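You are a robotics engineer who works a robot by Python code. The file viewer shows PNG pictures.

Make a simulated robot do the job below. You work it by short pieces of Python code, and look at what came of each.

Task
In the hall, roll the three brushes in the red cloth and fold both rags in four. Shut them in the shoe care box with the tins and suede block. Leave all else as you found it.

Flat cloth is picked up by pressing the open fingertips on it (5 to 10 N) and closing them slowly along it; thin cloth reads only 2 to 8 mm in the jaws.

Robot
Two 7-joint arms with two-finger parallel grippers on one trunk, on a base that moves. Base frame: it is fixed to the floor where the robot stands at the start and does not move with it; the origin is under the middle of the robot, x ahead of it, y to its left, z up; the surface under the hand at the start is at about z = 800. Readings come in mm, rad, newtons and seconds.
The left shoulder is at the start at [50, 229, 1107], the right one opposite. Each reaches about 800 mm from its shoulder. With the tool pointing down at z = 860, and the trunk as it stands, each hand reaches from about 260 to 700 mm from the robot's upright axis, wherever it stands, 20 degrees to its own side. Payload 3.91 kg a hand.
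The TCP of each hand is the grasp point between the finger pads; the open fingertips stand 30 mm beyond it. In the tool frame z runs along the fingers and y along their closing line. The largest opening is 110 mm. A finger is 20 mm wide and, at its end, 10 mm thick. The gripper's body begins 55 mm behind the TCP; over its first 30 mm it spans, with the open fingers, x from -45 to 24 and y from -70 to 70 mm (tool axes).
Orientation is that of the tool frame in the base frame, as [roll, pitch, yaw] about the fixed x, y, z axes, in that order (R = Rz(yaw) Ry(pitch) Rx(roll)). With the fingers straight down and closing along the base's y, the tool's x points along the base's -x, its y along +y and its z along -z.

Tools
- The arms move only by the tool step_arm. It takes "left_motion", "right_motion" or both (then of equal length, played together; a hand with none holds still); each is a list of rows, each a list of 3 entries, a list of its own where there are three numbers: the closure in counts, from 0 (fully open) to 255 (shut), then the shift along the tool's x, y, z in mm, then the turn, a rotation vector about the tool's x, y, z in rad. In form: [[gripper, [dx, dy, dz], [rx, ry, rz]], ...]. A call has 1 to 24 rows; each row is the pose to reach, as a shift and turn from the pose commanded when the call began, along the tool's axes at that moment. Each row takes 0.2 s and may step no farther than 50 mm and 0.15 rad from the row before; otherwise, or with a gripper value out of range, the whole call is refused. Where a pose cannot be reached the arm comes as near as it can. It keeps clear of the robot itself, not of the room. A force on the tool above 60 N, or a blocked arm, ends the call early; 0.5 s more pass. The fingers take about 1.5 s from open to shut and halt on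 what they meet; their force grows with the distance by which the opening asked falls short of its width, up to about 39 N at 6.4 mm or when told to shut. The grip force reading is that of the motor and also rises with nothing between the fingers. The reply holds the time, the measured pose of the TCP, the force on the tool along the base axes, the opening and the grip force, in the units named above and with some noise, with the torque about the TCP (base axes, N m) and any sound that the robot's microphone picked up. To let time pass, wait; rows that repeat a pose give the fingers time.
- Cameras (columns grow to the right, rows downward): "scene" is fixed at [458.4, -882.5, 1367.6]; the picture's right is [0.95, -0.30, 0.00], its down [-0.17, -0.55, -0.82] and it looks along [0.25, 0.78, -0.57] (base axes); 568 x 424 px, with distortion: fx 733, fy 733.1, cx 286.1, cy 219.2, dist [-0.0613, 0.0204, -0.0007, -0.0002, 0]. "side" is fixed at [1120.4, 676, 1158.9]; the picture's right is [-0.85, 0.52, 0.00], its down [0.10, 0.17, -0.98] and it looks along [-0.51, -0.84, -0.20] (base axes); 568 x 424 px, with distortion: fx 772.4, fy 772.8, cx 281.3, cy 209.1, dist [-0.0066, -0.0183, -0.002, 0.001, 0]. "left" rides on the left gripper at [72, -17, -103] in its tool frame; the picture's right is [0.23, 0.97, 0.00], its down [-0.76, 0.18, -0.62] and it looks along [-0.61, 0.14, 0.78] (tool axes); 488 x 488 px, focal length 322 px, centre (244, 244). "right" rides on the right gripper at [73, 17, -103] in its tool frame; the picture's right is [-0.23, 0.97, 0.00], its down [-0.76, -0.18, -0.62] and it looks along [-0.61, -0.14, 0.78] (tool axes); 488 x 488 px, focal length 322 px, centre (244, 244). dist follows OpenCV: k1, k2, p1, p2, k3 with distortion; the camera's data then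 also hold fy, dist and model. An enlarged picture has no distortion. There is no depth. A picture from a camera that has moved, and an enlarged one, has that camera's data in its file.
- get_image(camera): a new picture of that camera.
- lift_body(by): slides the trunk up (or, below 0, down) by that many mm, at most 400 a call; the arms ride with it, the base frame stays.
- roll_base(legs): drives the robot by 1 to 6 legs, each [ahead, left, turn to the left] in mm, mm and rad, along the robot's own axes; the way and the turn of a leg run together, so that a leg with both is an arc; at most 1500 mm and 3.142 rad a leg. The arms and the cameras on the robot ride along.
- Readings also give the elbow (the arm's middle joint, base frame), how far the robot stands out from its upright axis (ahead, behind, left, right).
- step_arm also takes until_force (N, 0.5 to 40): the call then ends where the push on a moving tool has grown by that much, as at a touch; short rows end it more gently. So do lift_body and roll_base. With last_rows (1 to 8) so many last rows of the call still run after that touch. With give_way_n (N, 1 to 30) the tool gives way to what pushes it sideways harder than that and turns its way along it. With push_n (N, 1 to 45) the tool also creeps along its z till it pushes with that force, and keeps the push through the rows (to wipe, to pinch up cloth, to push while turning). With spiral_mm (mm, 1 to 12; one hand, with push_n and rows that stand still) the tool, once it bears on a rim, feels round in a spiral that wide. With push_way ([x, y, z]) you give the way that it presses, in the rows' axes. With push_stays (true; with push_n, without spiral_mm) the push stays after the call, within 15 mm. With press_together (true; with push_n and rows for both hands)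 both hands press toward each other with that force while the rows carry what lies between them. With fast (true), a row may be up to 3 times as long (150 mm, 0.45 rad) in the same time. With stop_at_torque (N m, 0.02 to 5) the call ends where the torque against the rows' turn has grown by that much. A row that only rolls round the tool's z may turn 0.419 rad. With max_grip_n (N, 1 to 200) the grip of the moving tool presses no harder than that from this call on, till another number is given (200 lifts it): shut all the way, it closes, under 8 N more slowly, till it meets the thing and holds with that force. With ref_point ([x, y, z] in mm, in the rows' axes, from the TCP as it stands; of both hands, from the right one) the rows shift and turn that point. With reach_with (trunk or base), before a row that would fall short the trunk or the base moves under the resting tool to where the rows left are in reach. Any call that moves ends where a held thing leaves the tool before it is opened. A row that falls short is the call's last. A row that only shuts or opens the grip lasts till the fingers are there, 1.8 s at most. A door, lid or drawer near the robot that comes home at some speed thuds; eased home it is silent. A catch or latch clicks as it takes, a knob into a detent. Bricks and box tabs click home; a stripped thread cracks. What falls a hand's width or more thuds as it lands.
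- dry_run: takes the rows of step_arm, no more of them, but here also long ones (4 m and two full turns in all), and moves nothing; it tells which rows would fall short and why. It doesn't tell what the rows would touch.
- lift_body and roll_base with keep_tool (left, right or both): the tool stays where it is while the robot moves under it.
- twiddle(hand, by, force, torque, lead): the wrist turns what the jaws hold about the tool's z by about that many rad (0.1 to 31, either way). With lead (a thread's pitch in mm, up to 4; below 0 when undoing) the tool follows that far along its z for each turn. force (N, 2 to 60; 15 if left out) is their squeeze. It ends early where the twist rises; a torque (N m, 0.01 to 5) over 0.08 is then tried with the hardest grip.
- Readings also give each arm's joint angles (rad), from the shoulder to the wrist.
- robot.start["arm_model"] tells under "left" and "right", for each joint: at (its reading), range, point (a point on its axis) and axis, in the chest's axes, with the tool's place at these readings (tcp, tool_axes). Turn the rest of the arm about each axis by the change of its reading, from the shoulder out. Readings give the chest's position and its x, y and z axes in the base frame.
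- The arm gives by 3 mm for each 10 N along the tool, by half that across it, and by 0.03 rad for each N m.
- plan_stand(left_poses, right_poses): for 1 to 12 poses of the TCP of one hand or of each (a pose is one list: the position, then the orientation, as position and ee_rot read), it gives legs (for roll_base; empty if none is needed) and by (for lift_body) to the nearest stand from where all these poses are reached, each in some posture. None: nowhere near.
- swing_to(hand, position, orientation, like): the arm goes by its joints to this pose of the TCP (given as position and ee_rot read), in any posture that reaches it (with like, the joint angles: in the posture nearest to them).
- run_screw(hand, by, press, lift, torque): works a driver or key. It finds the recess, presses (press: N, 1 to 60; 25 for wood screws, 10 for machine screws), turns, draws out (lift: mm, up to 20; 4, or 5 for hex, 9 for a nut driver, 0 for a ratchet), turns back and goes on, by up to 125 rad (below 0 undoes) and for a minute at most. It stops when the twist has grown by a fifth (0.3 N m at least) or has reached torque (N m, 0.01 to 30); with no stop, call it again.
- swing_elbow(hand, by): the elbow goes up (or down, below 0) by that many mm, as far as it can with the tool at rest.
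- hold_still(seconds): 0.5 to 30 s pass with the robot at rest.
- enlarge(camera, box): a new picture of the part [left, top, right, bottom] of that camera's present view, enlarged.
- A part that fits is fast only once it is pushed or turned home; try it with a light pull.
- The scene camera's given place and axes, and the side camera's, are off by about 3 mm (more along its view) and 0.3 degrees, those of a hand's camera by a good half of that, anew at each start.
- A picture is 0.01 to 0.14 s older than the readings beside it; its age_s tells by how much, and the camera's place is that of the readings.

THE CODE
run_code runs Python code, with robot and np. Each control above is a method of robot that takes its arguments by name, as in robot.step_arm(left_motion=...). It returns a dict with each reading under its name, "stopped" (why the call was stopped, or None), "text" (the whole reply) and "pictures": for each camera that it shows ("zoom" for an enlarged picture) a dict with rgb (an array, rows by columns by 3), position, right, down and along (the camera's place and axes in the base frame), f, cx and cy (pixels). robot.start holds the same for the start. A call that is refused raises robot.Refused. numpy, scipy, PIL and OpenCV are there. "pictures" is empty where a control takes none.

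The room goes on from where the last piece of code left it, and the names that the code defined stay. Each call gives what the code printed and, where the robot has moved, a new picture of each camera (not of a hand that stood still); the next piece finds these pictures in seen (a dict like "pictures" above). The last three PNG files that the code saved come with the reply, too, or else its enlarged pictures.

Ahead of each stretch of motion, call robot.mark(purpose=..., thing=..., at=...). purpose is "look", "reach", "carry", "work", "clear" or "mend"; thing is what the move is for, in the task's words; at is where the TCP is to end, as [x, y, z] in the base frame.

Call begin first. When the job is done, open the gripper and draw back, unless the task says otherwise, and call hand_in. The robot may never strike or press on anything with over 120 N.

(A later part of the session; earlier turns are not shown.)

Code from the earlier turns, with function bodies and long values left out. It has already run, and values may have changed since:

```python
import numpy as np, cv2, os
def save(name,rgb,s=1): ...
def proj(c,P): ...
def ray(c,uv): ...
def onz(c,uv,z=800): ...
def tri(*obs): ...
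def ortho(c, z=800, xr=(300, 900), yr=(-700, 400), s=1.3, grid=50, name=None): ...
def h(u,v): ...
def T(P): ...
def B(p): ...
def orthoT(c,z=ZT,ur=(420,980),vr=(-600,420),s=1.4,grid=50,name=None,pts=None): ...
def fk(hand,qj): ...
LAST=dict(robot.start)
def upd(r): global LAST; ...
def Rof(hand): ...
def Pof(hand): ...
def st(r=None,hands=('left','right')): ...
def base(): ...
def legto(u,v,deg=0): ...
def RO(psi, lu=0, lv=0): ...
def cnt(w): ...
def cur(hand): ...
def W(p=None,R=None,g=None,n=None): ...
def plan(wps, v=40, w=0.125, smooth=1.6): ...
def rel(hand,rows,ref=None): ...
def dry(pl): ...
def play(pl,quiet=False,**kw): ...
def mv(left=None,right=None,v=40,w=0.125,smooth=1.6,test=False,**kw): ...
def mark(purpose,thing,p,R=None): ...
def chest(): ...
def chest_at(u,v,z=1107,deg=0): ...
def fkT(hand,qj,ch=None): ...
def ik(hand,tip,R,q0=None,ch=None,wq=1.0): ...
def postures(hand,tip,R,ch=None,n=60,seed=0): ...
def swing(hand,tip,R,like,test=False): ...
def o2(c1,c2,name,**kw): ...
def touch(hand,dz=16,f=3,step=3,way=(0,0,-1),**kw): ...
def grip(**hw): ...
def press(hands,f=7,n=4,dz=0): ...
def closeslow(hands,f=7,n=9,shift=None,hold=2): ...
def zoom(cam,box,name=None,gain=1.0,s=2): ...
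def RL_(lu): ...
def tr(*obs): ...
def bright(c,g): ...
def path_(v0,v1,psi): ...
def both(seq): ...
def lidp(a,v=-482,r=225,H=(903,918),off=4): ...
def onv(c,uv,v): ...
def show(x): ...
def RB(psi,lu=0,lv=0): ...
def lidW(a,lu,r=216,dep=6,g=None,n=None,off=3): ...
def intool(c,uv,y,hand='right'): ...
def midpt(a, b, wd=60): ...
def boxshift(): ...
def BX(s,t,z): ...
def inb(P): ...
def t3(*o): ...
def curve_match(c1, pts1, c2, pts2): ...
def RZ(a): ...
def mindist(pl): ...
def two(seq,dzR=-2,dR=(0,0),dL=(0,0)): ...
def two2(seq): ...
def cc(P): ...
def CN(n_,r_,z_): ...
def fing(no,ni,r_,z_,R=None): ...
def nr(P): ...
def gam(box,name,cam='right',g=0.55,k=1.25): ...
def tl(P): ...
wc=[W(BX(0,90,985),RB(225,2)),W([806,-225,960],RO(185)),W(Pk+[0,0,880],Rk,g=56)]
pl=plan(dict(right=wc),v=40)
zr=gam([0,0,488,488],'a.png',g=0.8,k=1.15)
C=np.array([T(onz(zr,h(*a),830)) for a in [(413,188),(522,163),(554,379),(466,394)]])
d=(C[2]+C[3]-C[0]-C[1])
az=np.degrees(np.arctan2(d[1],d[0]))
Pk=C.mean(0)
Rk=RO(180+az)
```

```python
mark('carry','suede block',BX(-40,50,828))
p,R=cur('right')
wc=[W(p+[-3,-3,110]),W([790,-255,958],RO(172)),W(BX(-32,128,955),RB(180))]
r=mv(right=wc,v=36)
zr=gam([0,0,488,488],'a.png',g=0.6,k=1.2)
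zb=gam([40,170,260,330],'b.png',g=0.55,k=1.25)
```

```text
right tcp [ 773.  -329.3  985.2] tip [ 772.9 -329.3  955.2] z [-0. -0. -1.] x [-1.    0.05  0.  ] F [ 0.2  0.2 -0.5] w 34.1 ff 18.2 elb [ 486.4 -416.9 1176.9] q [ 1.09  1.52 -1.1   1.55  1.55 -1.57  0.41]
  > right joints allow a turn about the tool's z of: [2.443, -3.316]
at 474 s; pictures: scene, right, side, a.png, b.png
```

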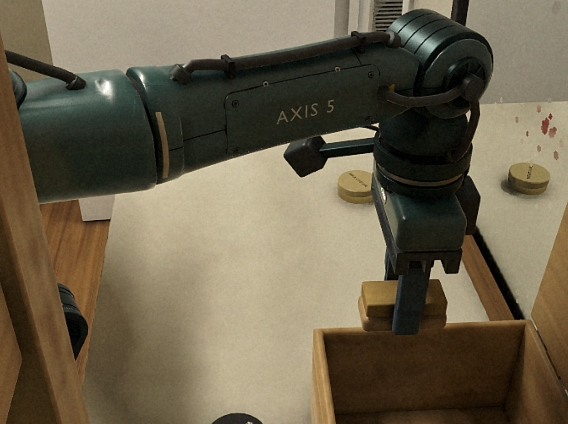

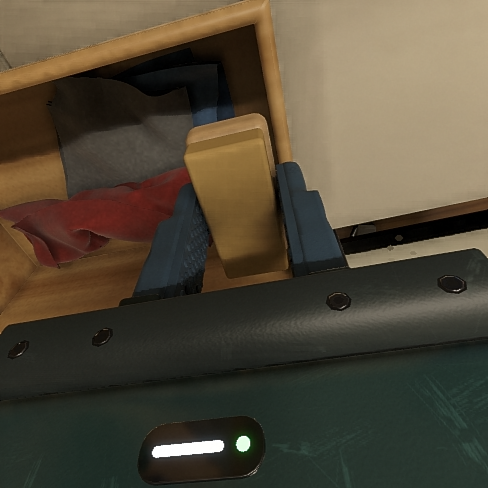

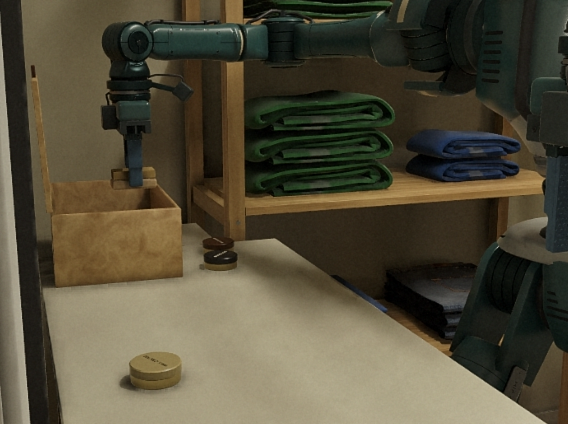

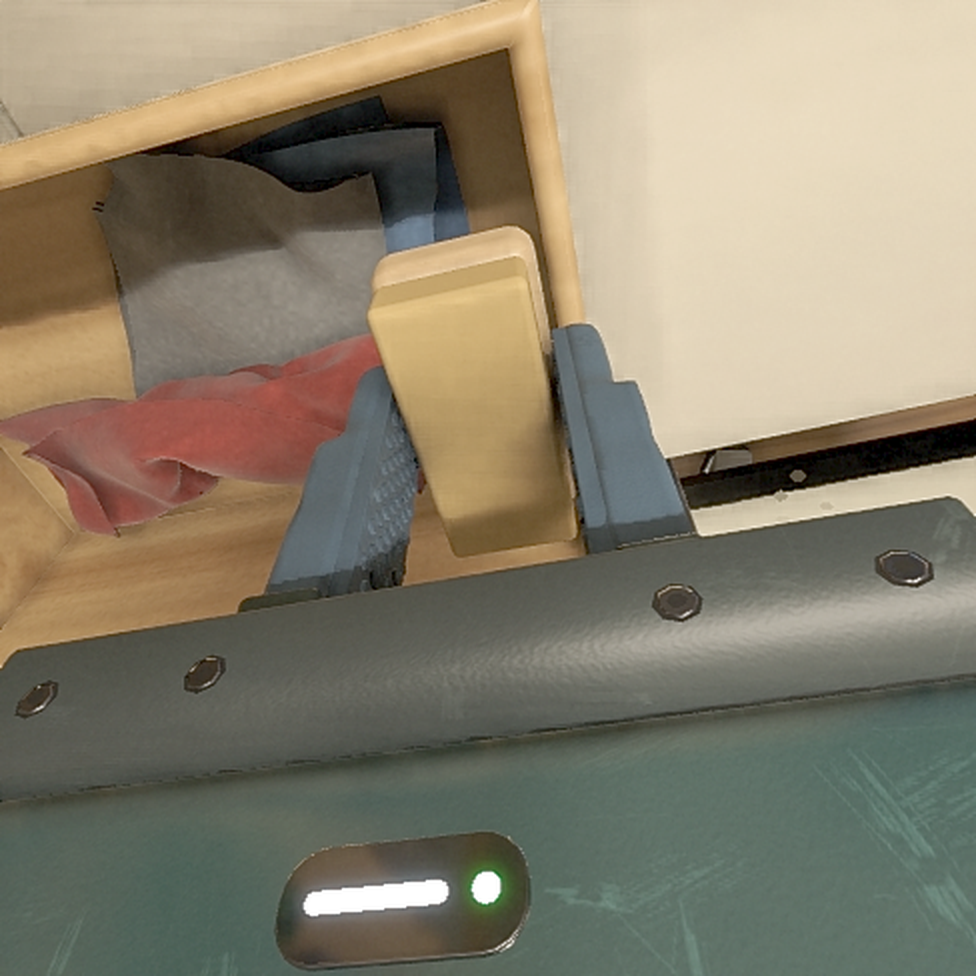

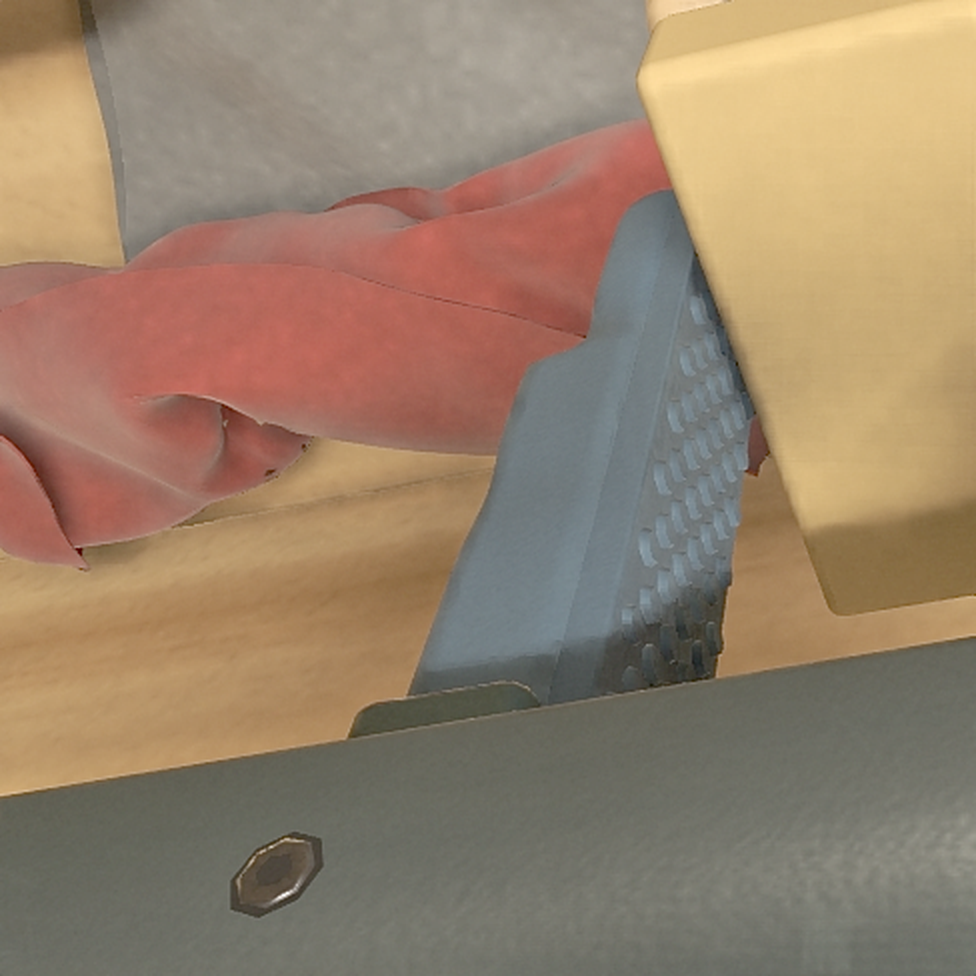

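```python
wc=[W(BX(-39,70,935)),W(BX(-40,48,885)),W(BX(-40,46,842))]
r=mv(right=wc,v=26,quiet=True)
r=touch('right',dz=17,f=2.5,step=3.5)
print(inb(cur('right')[0]))
zr=gam([0,0,488,488],'a.png',g=0.55,k=1.25)
```

```text
right tcp [ 761.5 -408.6  854.8] tip [ 761.6 -408.5  824.8] z [ 0.  0. -1.] x [-1.    0.04 -0.  ] F [0.4 0.2 0.2] w 34.1 ff 18.0 elb [ 485.2 -417.6 1163. ] q [ 0.85  1.51 -1.26  1.3   1.66 -1.16  0.14]
  > right joints allow a turn about the tool's z of: [2.793, -3.142]
[-39.5  46.8 824.8]
at 477 s; pictures: scene, right, side, a.png
```

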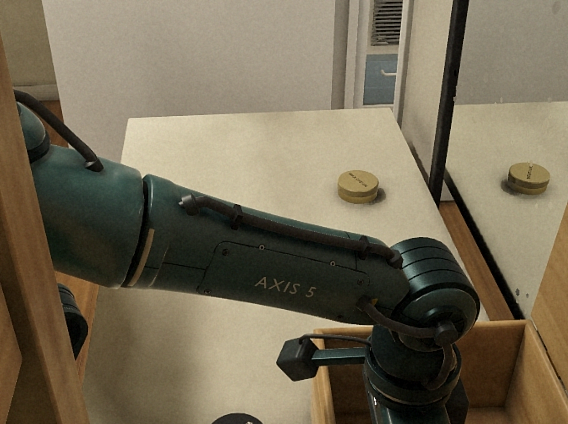

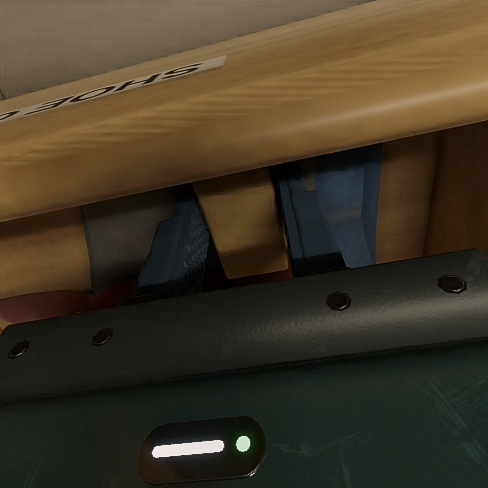

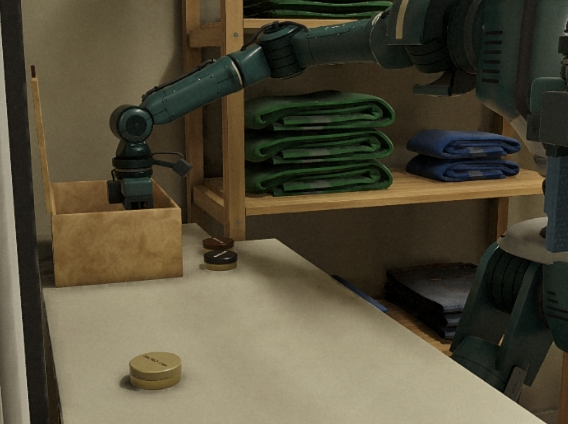

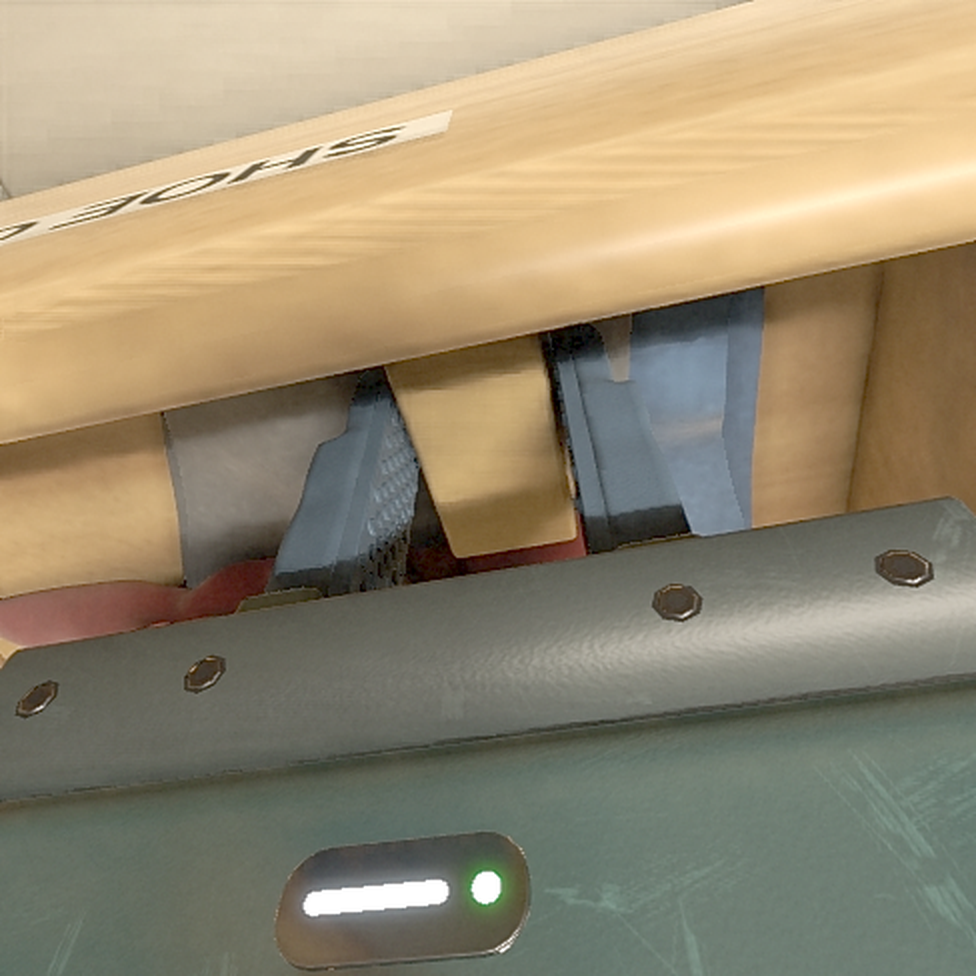

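```python
mark('clear','suede block',BX(-30,70,930))
p,R=cur('right')
r=mv(right=[W(p+[0,0,1],g=46,n=2),W(p+[0,0,45],g=50),W(BX(-25,70,935),g=70),W(BX(5,135,950),RB(178),g=84)],v=28,smooth=1.2)
zr=gam([0,0,488,488],'a.png',g=0.6,k=1.2)
zb=gam([110,110,310,290],'b.png',g=0.55,k=1.25)
```

```text
right tcp [ 810.9 -321.4  978.9] tip [ 810.7 -321.4  948.9] z [-0.01  0.   -1.  ] x [-1.    0.08  0.01] F [ 0.3  0.1 -0.2] w 85.0 ff 0.1 elb [ 520.9 -397.5 1162.9] q [ 1.18  1.39 -1.14  1.38  1.5  -1.6   0.4 ]
  > right joints allow a turn about the tool's z of: [2.618, -3.316]
at 480 s; pictures: scene, right, side, a.png, b.png
```

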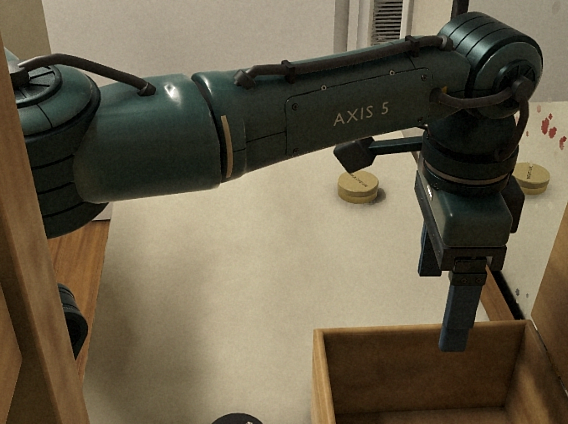

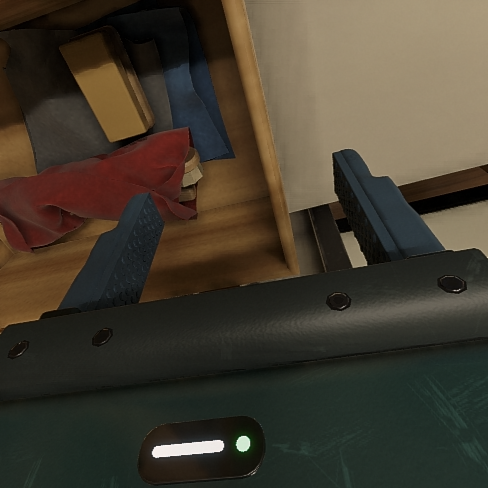

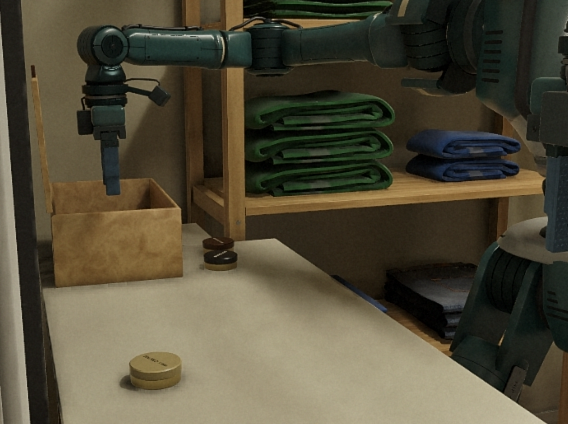

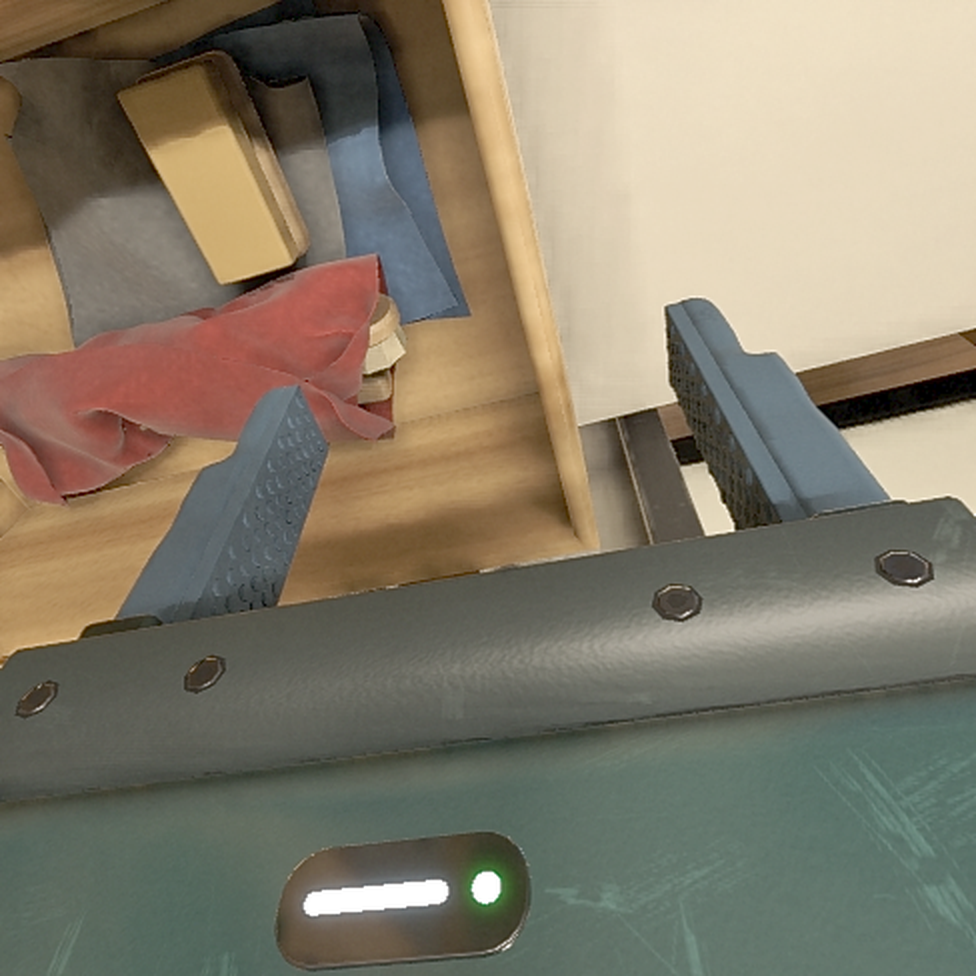

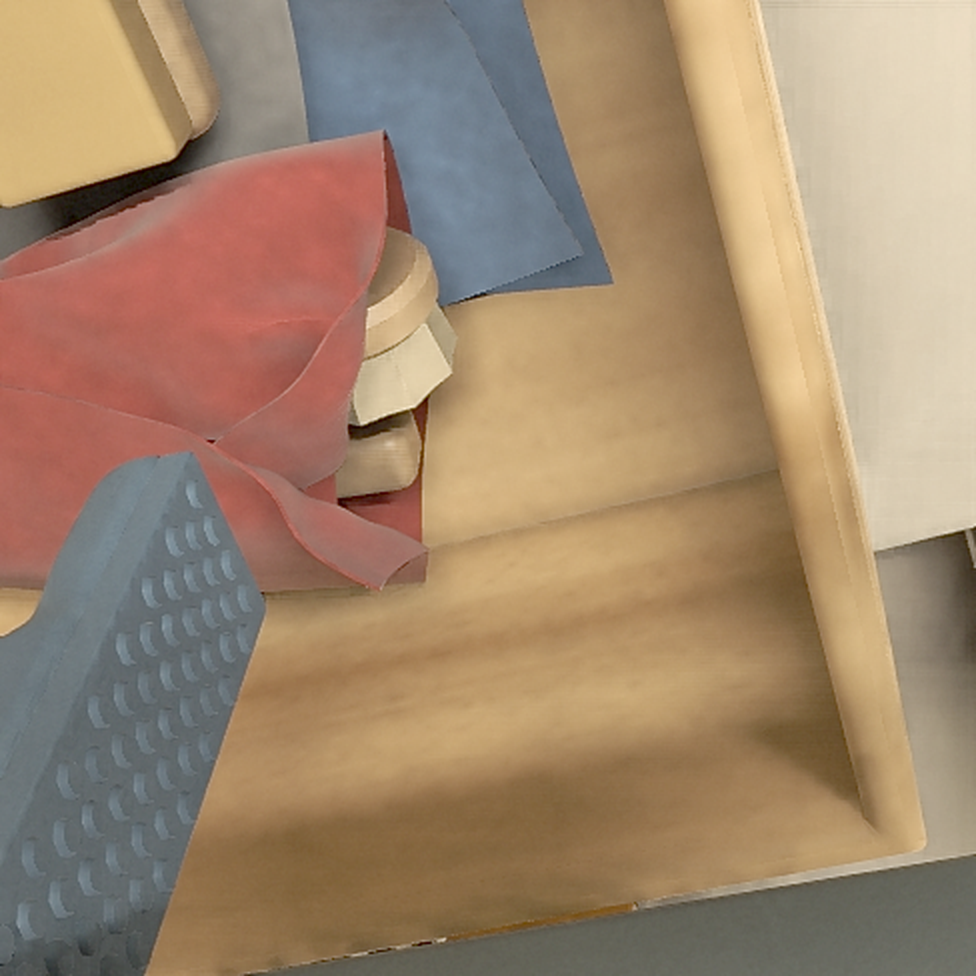

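```python
zb_prev=zb
for a,z_ in [((455,345),832),((435,275),835),((420,460),820),((425,580),815),((385,132),828),((345,430),845),((365,300),845),((428,550),862),((215,440),845),((612,284),812),((778,470),809)]:
    print(a,inb(T(onz(zb,h(*a),z_))))
Rn=RB(90,22,0)
wc=[W(BX(25,128,955),RB(135,12),g=45),W(BX(48,116,935),Rn,g=8)]
pl=plan(dict(right=wc),v=36); dry(pl)
q=np.array(LAST['right_joint angles'])
for p,R,g in pl['right'][::3]+[pl['right'][-1],(BX(55,113,820),Rn,0),(BX(55,83,820),Rn,0)]:
    q,e,el=ik('right',p,R,q,wq=0.3); _,_,pts=fkT('right',q); print(inb(p),q.round(2),round(e,1),pts[3].round(),pts[5].round())
```

```text
(455, 345) [ 39.4  91.7 832. ]
(435, 275) [ 25.6  93.4 835. ]
(420, 460) [ 64.9  74.3 820. ]
(425, 580) [ 93.8  64.  815. ]
(385, 132) [  3.5  92.2 828. ]
(345, 430) [ 43.7  71.9 845. ]
(365, 300) [ 22.9  83.8 845. ]
(428, 550) [ 60.1  82.7 862. ]
(215, 440) [ 39.8  49.9 845. ]
(612, 284) [ 44.  117.9 812. ]
(778, 470) [ 90.9 138.4 809. ]
15 rows; dry: every row is in reach
[  6.8 135.6 949.2] [ 1.18  1.39 -1.14  1.38  1.5  -1.59  0.43] 0.0 [ 520. -398. 1163.] [ 811. -323. 1169.]
[ 15.1 132.1 951.8] [ 1.16  1.44 -1.14  1.43  1.5  -1.49  0.76] 0.0 [ 507. -406. 1168.] [ 798. -329. 1171.]
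[ 23.9 128.4 954.3] [ 1.14  1.48 -1.14  1.49  1.47 -1.38  1.13] 0.0 [ 496. -412. 1173.] [ 786. -329. 1170.]
[ 33.8 123.4 947.3] [ 1.11  1.51 -1.16  1.51  1.46 -1.26  1.48] 0.0 [ 489. -416. 1175.] [ 778. -336. 1159.]
[ 44.1 118.1 938.4] [ 1.08  1.54 -1.18  1.53  1.43 -1.13  1.85] 0.0 [ 483. -419. 1176.] [ 772. -340. 1145.]
[ 48. 116. 935.] [ 1.07  1.54 -1.19  1.54  1.4  -1.09  2.  ] 0.0 [ 482. -419. 1177.] [ 770. -340. 1139.]
[ 55. 113. 820.] [ 0.9   1.41 -1.3   1.37  1.38 -0.8   2.  ] 0.0 [ 508. -403. 1144.] [ 777. -343. 1024.]
[ 55.  83. 820.] [ 0.88  1.43 -1.3   1.3   1.47 -0.78  1.88] 0.0 [ 503. -406. 1147.] [ 775. -373. 1024.]
at 480 s; pictures: scene, side
```

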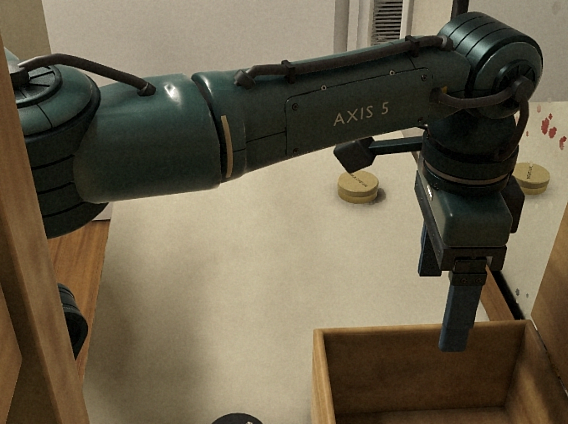

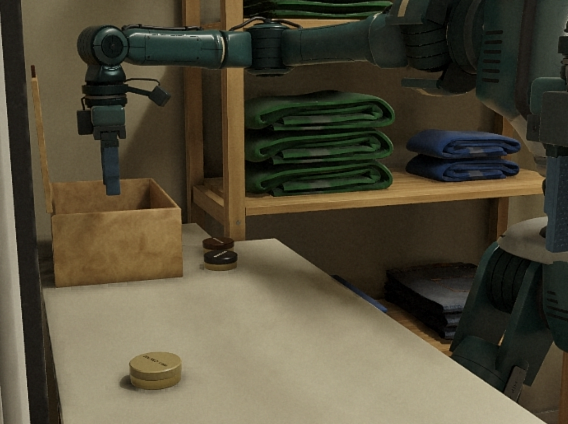

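```python
mark('mend','brush in red cloth',BX(42,80,823))
Rn=RB(88,14,0)
wc=[W(BX(22,126,950),RB(133,8),g=45),W(BX(36,110,915),Rn,g=6)]
r=mv(right=wc,v=36,max_grip_n=200)
print(inb(cur('right')[0]))
zr=gam([0,0,488,488],'a.png',g=0.6,k=1.2)
zb=gam([150,20,370,200],'b.png',g=0.55,k=1.25)
```

```text
right tcp [ 832.5 -348.7  944.6] tip [ 839.8 -349.2  915.5] z [ 0.24 -0.02 -0.97] x [0.08 1.   0.  ] F [-0.   0.5 -0.5] w 7.2 ff 0.1 elb [ 495.5 -411.9 1167.2] q [ 1.    1.48 -1.12  1.44  1.45 -1.22  1.97]
  > right joints allow a turn about the tool's z of: [1.047, -4.887]
[ 36.  109.5 915.5]
at 483 s; pictures: scene, right, side, a.png, b.png
```

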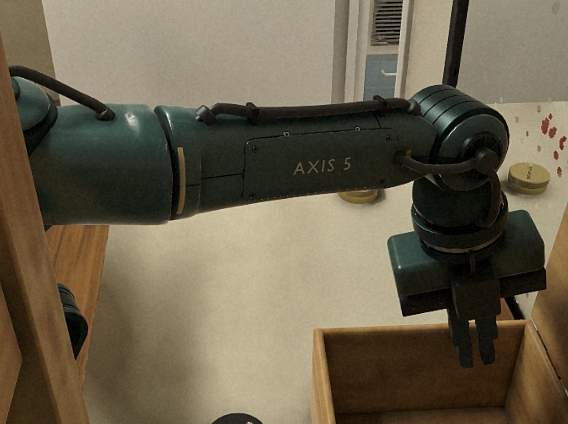

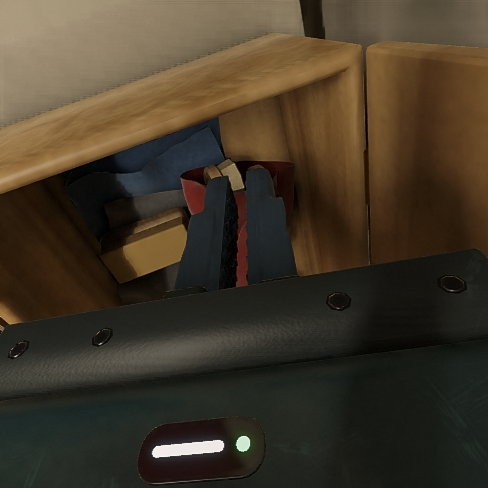

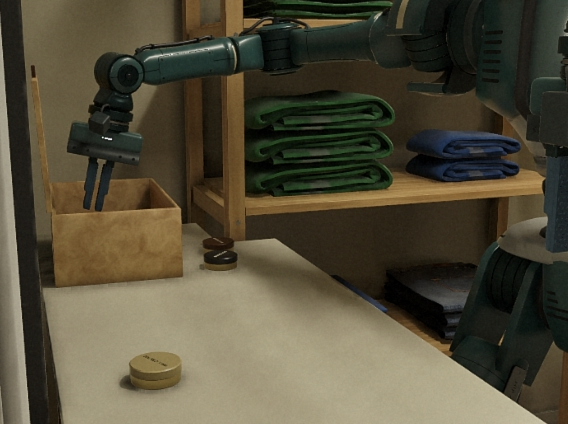

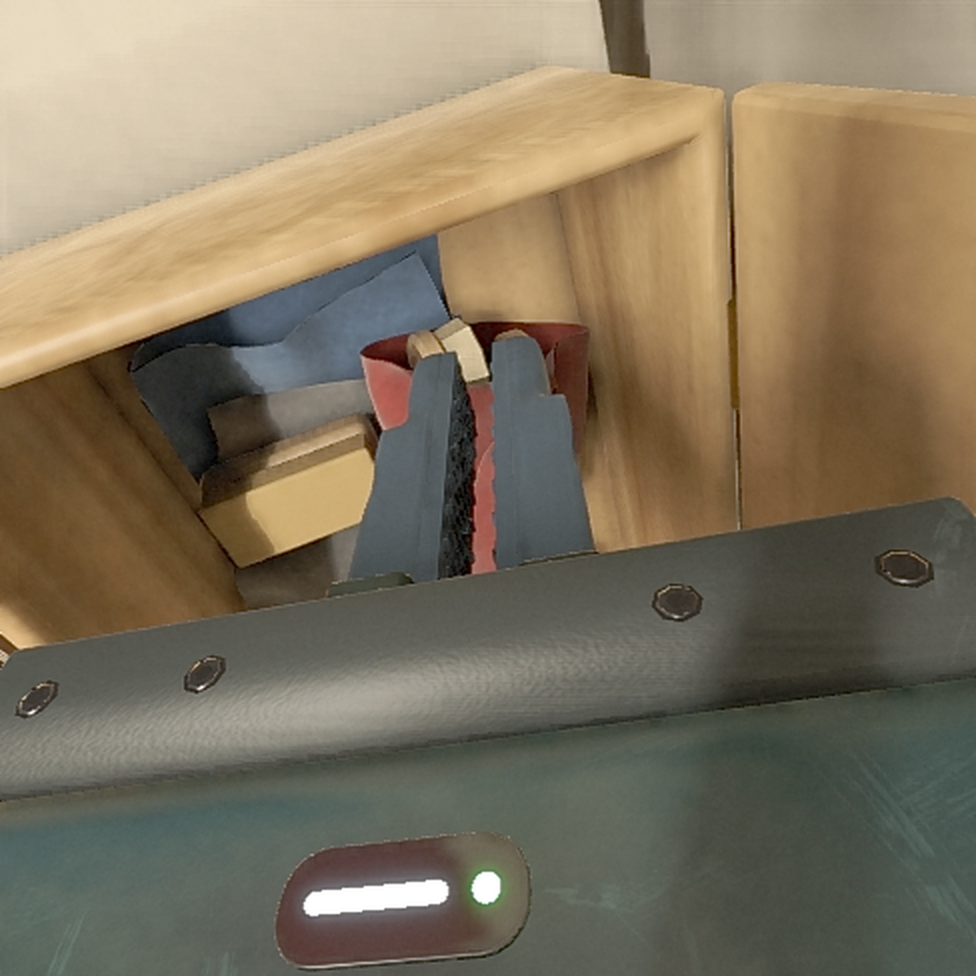

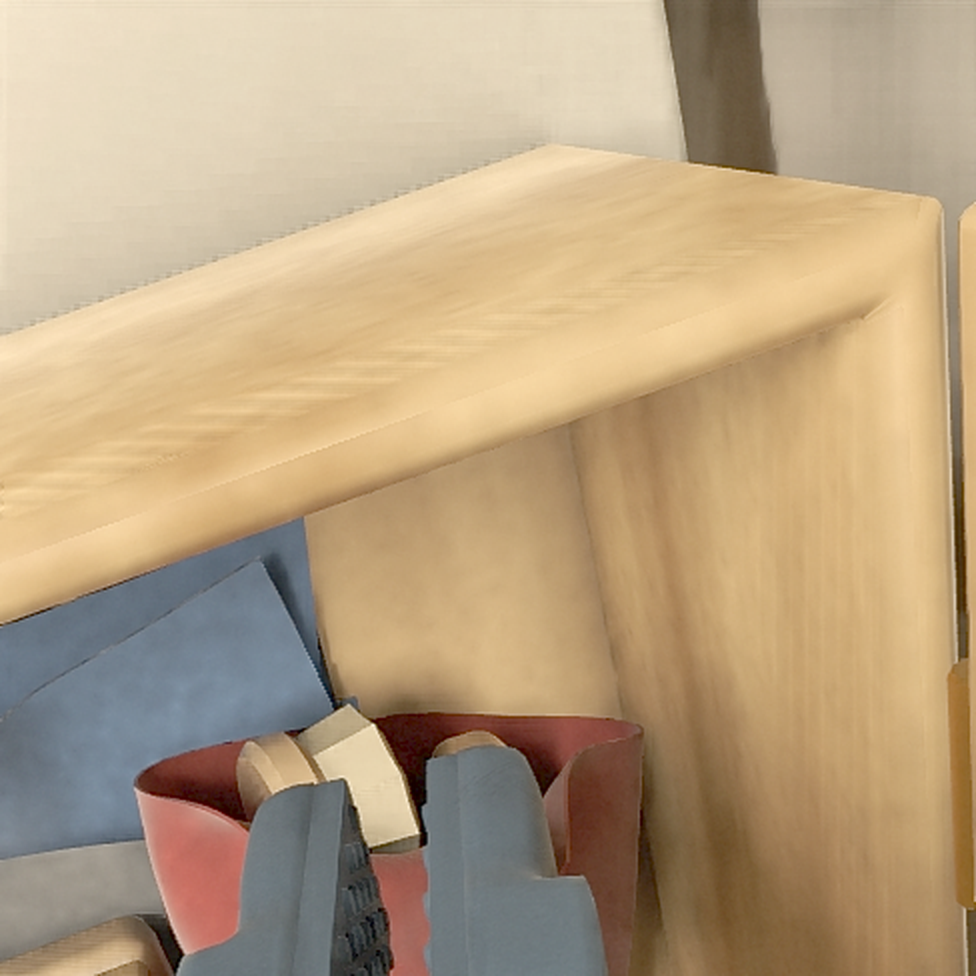

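```python
for name,a,b in [('sleeve near',(385,132),(136,780)),('sleeve far',(425,582),(642,728)),('blue top corner',(582,256),(262,559)),('head top pt',(357,425),(418,848)),('head pt2',(414,410),(402,772)),('head pt3',(452,372),(376,725)),('head pt4',(458,333),(350,705)),('handle',(420,455),(475,733)),('rim',(878,832),(888,300))]:
    P,e=t3((zb_prev,h(*a)),(zb,h(*b))); print(name,inb(P),e)
for a in [(0,625),(305,517),(570,422),(865,318)]: print(a,inb(T(onz(zb,h(*a),915))))
for a in [(570,425),(620,700)]: print(a,inb(T(onz(zb,h(*a),809))))
```

```text
sleeve near [  4.   91.8 826.3] [0. 0.]
sleeve far [ 89.   67.  823.3] [0.4 0.4]
blue top corner [ 35.4 115.2 817.8] [0.1 0.1]
head top pt [ 42.   75.  848.9] [0.5 0.5]
head pt2 [ 44.2  84.1 842.4] [0.5 0.5]
head pt3 [ 43.   90.1 834.6] [0.1 0.1]
head pt4 [ 40.8  90.8 824.4] [0.3 0.3]
handle [ 59.9  77.8 826.6] [1.2 1.2]
rim [ 90.8 146.5 916.4] [0. 0.]
(0, 625) [  5.6 146.  915. ]
(305, 517) [ 34.6 145.7 915. ]
(570, 422) [ 60.2 145.7 915. ]
(865, 318) [ 89.1 145.3 915. ]
(570, 425) [ 90.4 115.9 809. ]
(620, 700) [ 89.9  67.  809. ]
at 483 s; pictures: none, as the robot has not moved
```

```python
r=mv(right=[W(BX(43,111,860)),W(BX(45,111,825))],v=24,quiet=True)
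pl=plan(dict(right=[W(BX(45,100,824),RB(88,14,-3)),W(BX(45,79,824),RB(88,14,-13))]),v=5,smooth=1.0)
r=play(pl,until_force=4)
print(inb(cur('right')[0]))
zr=gam([0,0,488,488],'a.png',g=0.6,k=1.2)
```

```text
right tcp [ 840.9 -373.   852.2] tip [ 847.9 -379.7  823.8] z [ 0.23 -0.22 -0.95] x [ 0.07  0.97 -0.21] F [0.5 0.6 0.1] w 7.2 ff 0.0 elb [ 521.2 -393.1 1136.9] q [ 0.94  1.35 -1.29  1.31  1.2  -1.07  2.05]
  > right joints allow a turn about the tool's z of: [0.873, -5.061]
[ 45.5  79.4 823.8]
at 487 s; pictures: scene, right, side, a.png
```

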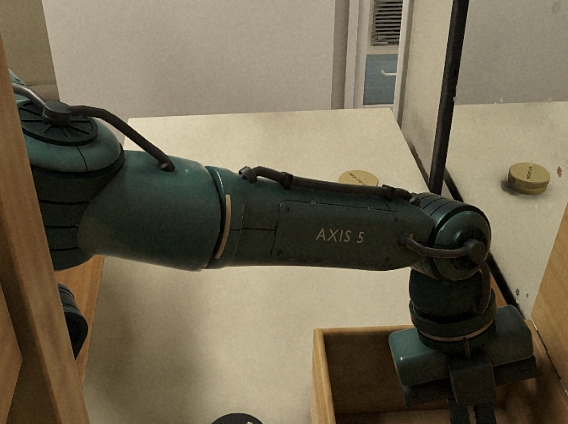

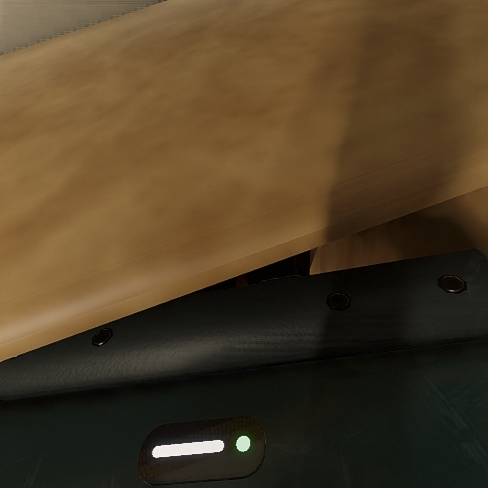

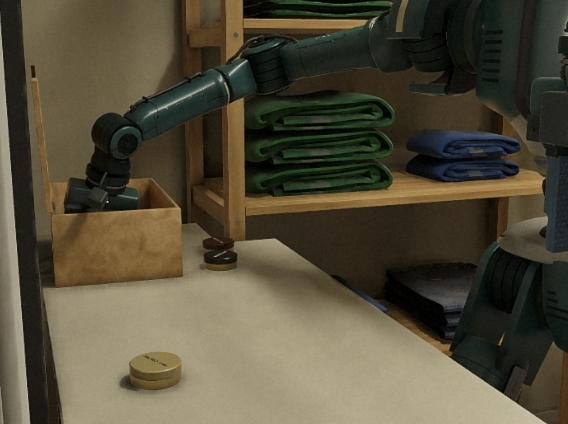

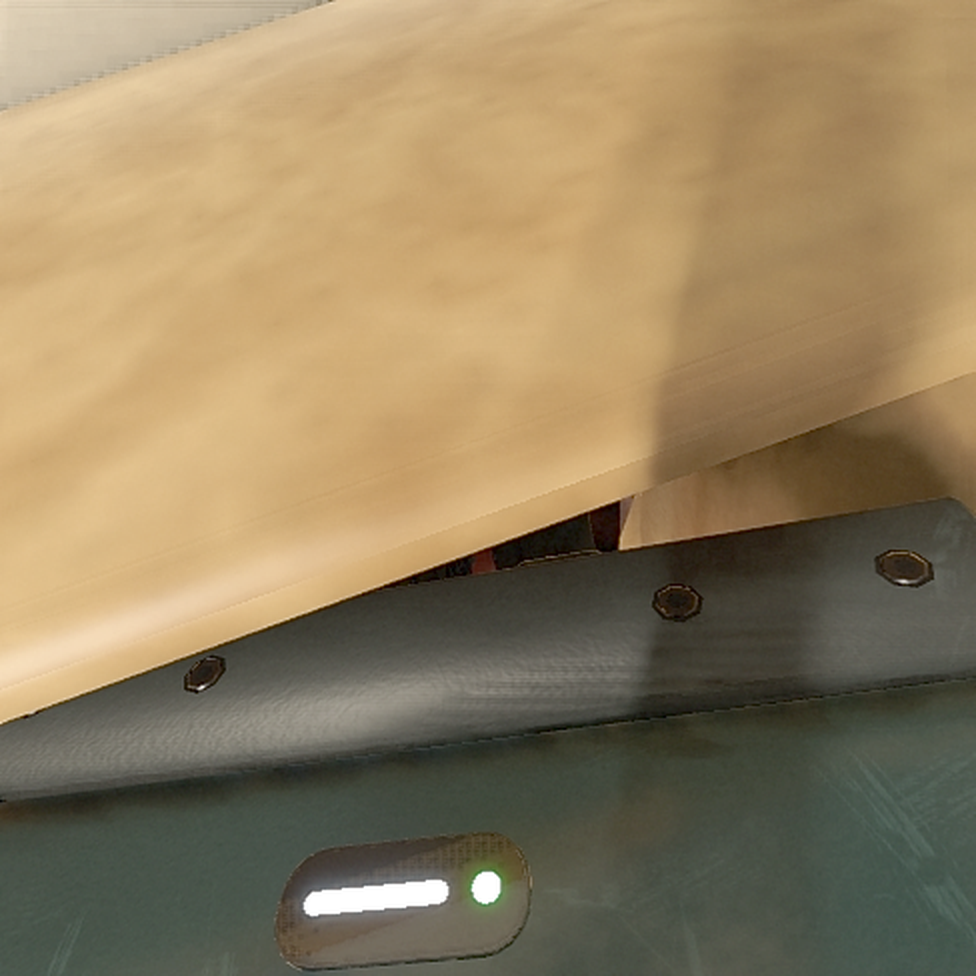

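```python
mark('clear','brush in red cloth',BX(25,112,935))
r=mv(right=[W(BX(45,100,828),RB(88,14,-3)),W(BX(43,108,865),RB(88,14,0)),W(BX(22,105,935),RB(100,10,0),g=60)],v=20,smooth=1.2)
print(inb(cur('right')[0]),boxshift())
zr=gam([0,0,488,488],'a.png',g=0.6,k=1.2)
zb=gam([150,90,350,290],'b.png',g=0.55,k=1.25)
```

```text
right tcp [ 820.4 -352.6  965.3] tip [ 825.7 -353.   935.8] z [ 0.17 -0.01 -0.98] x [-0.12  0.99 -0.04] F [ 0.3  0.2 -0.4] w 59.8 ff 0.1 elb [ 494.8 -413.2 1171. ] q [ 1.06  1.49 -1.11  1.44  1.48 -1.35  1.73]
  > right joints allow a turn about the tool's z of: [1.222, -4.712]
[ 22.1 105.  935.8] (np.int64(0), np.int64(0))
at 489 s; pictures: scene, right, side, a.png, b.png
```

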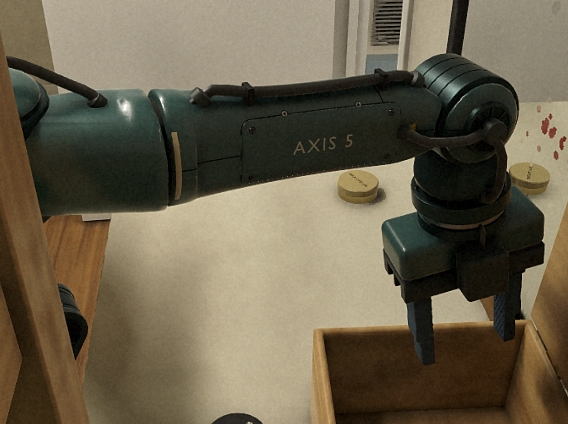

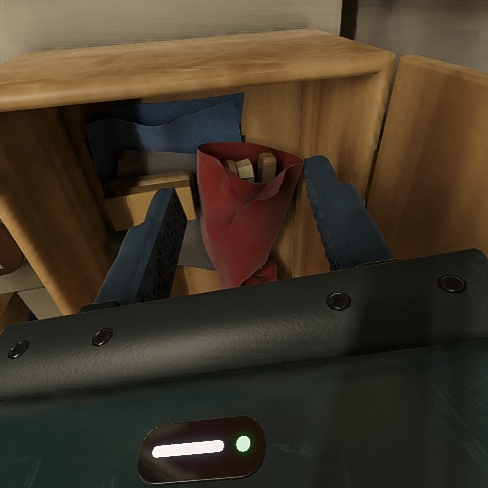

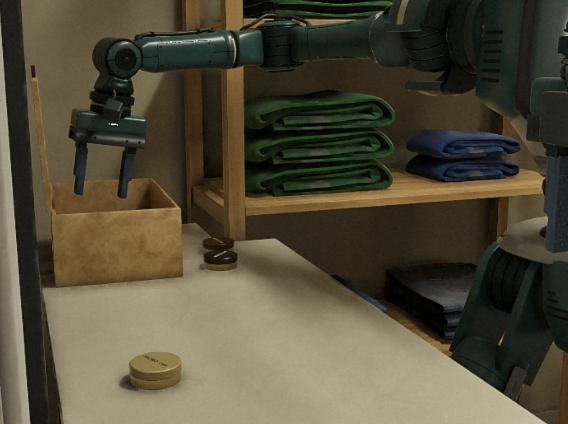

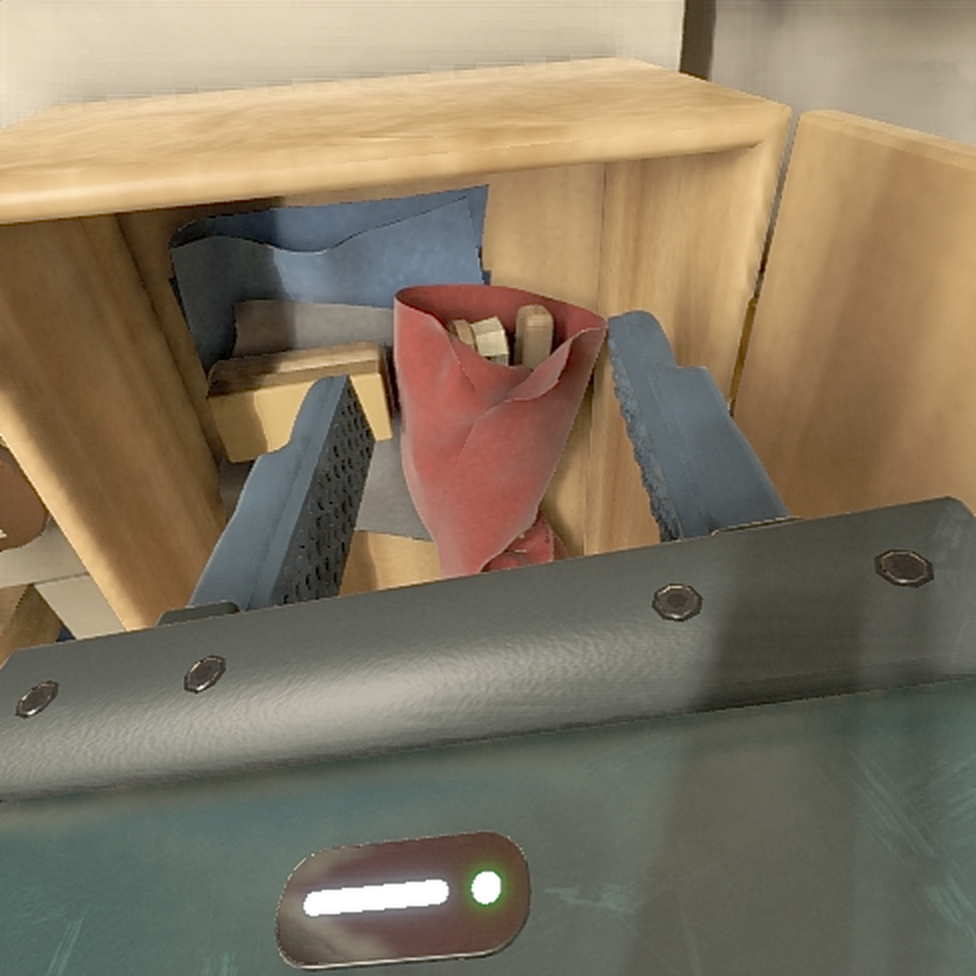

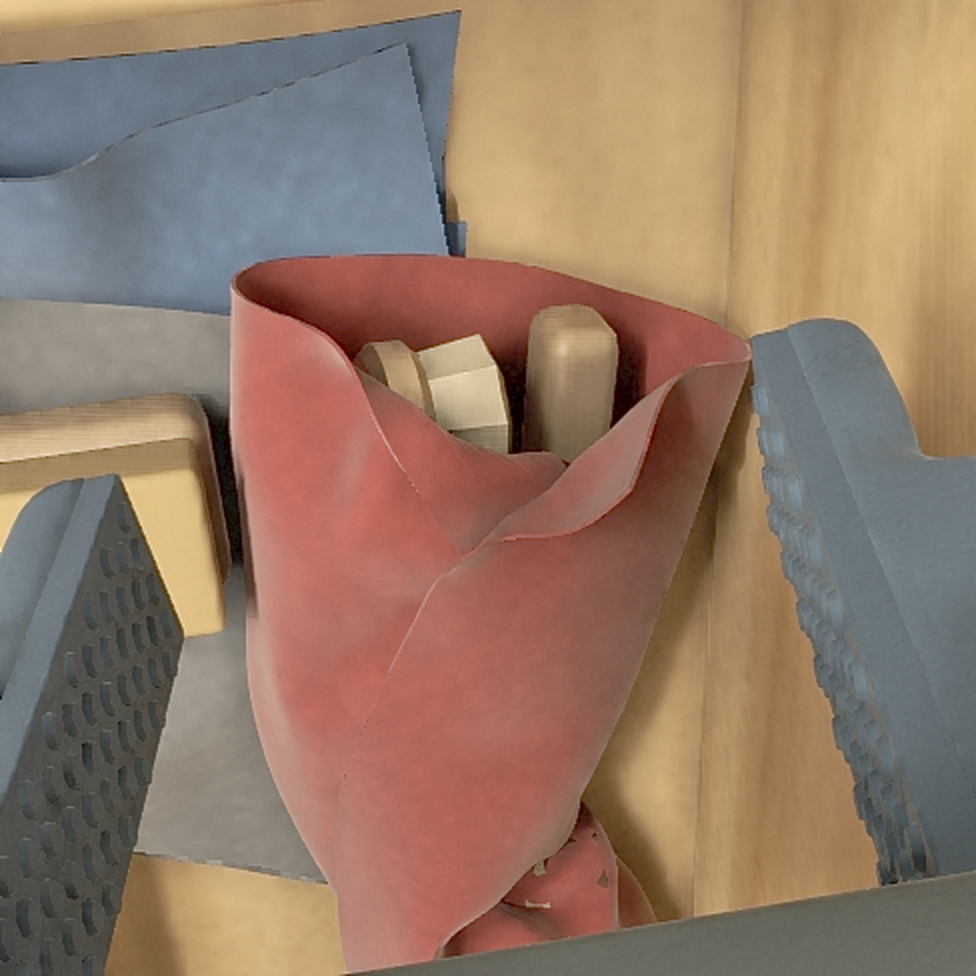

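```python
Pt=np.array([818,87,0]); Rt=RO(160)
mark('reach','tan tin',Pt+[0,0,806])
wc=[W([820,-290,960],RO(110,4),g=70),W([812,-40,940],RO(148)),W(Pt+[0,0,880],Rt,g=84)]
pl=plan(dict(right=wc),v=42); dry(pl)
r=play(pl)
zr=gam([0,0,488,488],'a.png',g=0.8,k=1.15)
```

```text
13 rows; dry: every row is in reach
right tcp [816.5  88.  910.5] tip [816.6  87.9 880.5] z [ 0. -0. -1.] x [-0.94  0.34 -0.  ] F [ 0.5  0.1 -0.1] w 82.8 ff 0.1 elb [ 650.1 -162.4 1101. ] q [ 1.26  0.47 -1.3   1.22  1.27 -1.59  1.39]
  > right joints allow a turn about the tool's z of: [1.571, -4.363]
at 492 s; pictures: scene, right, side, a.png
```

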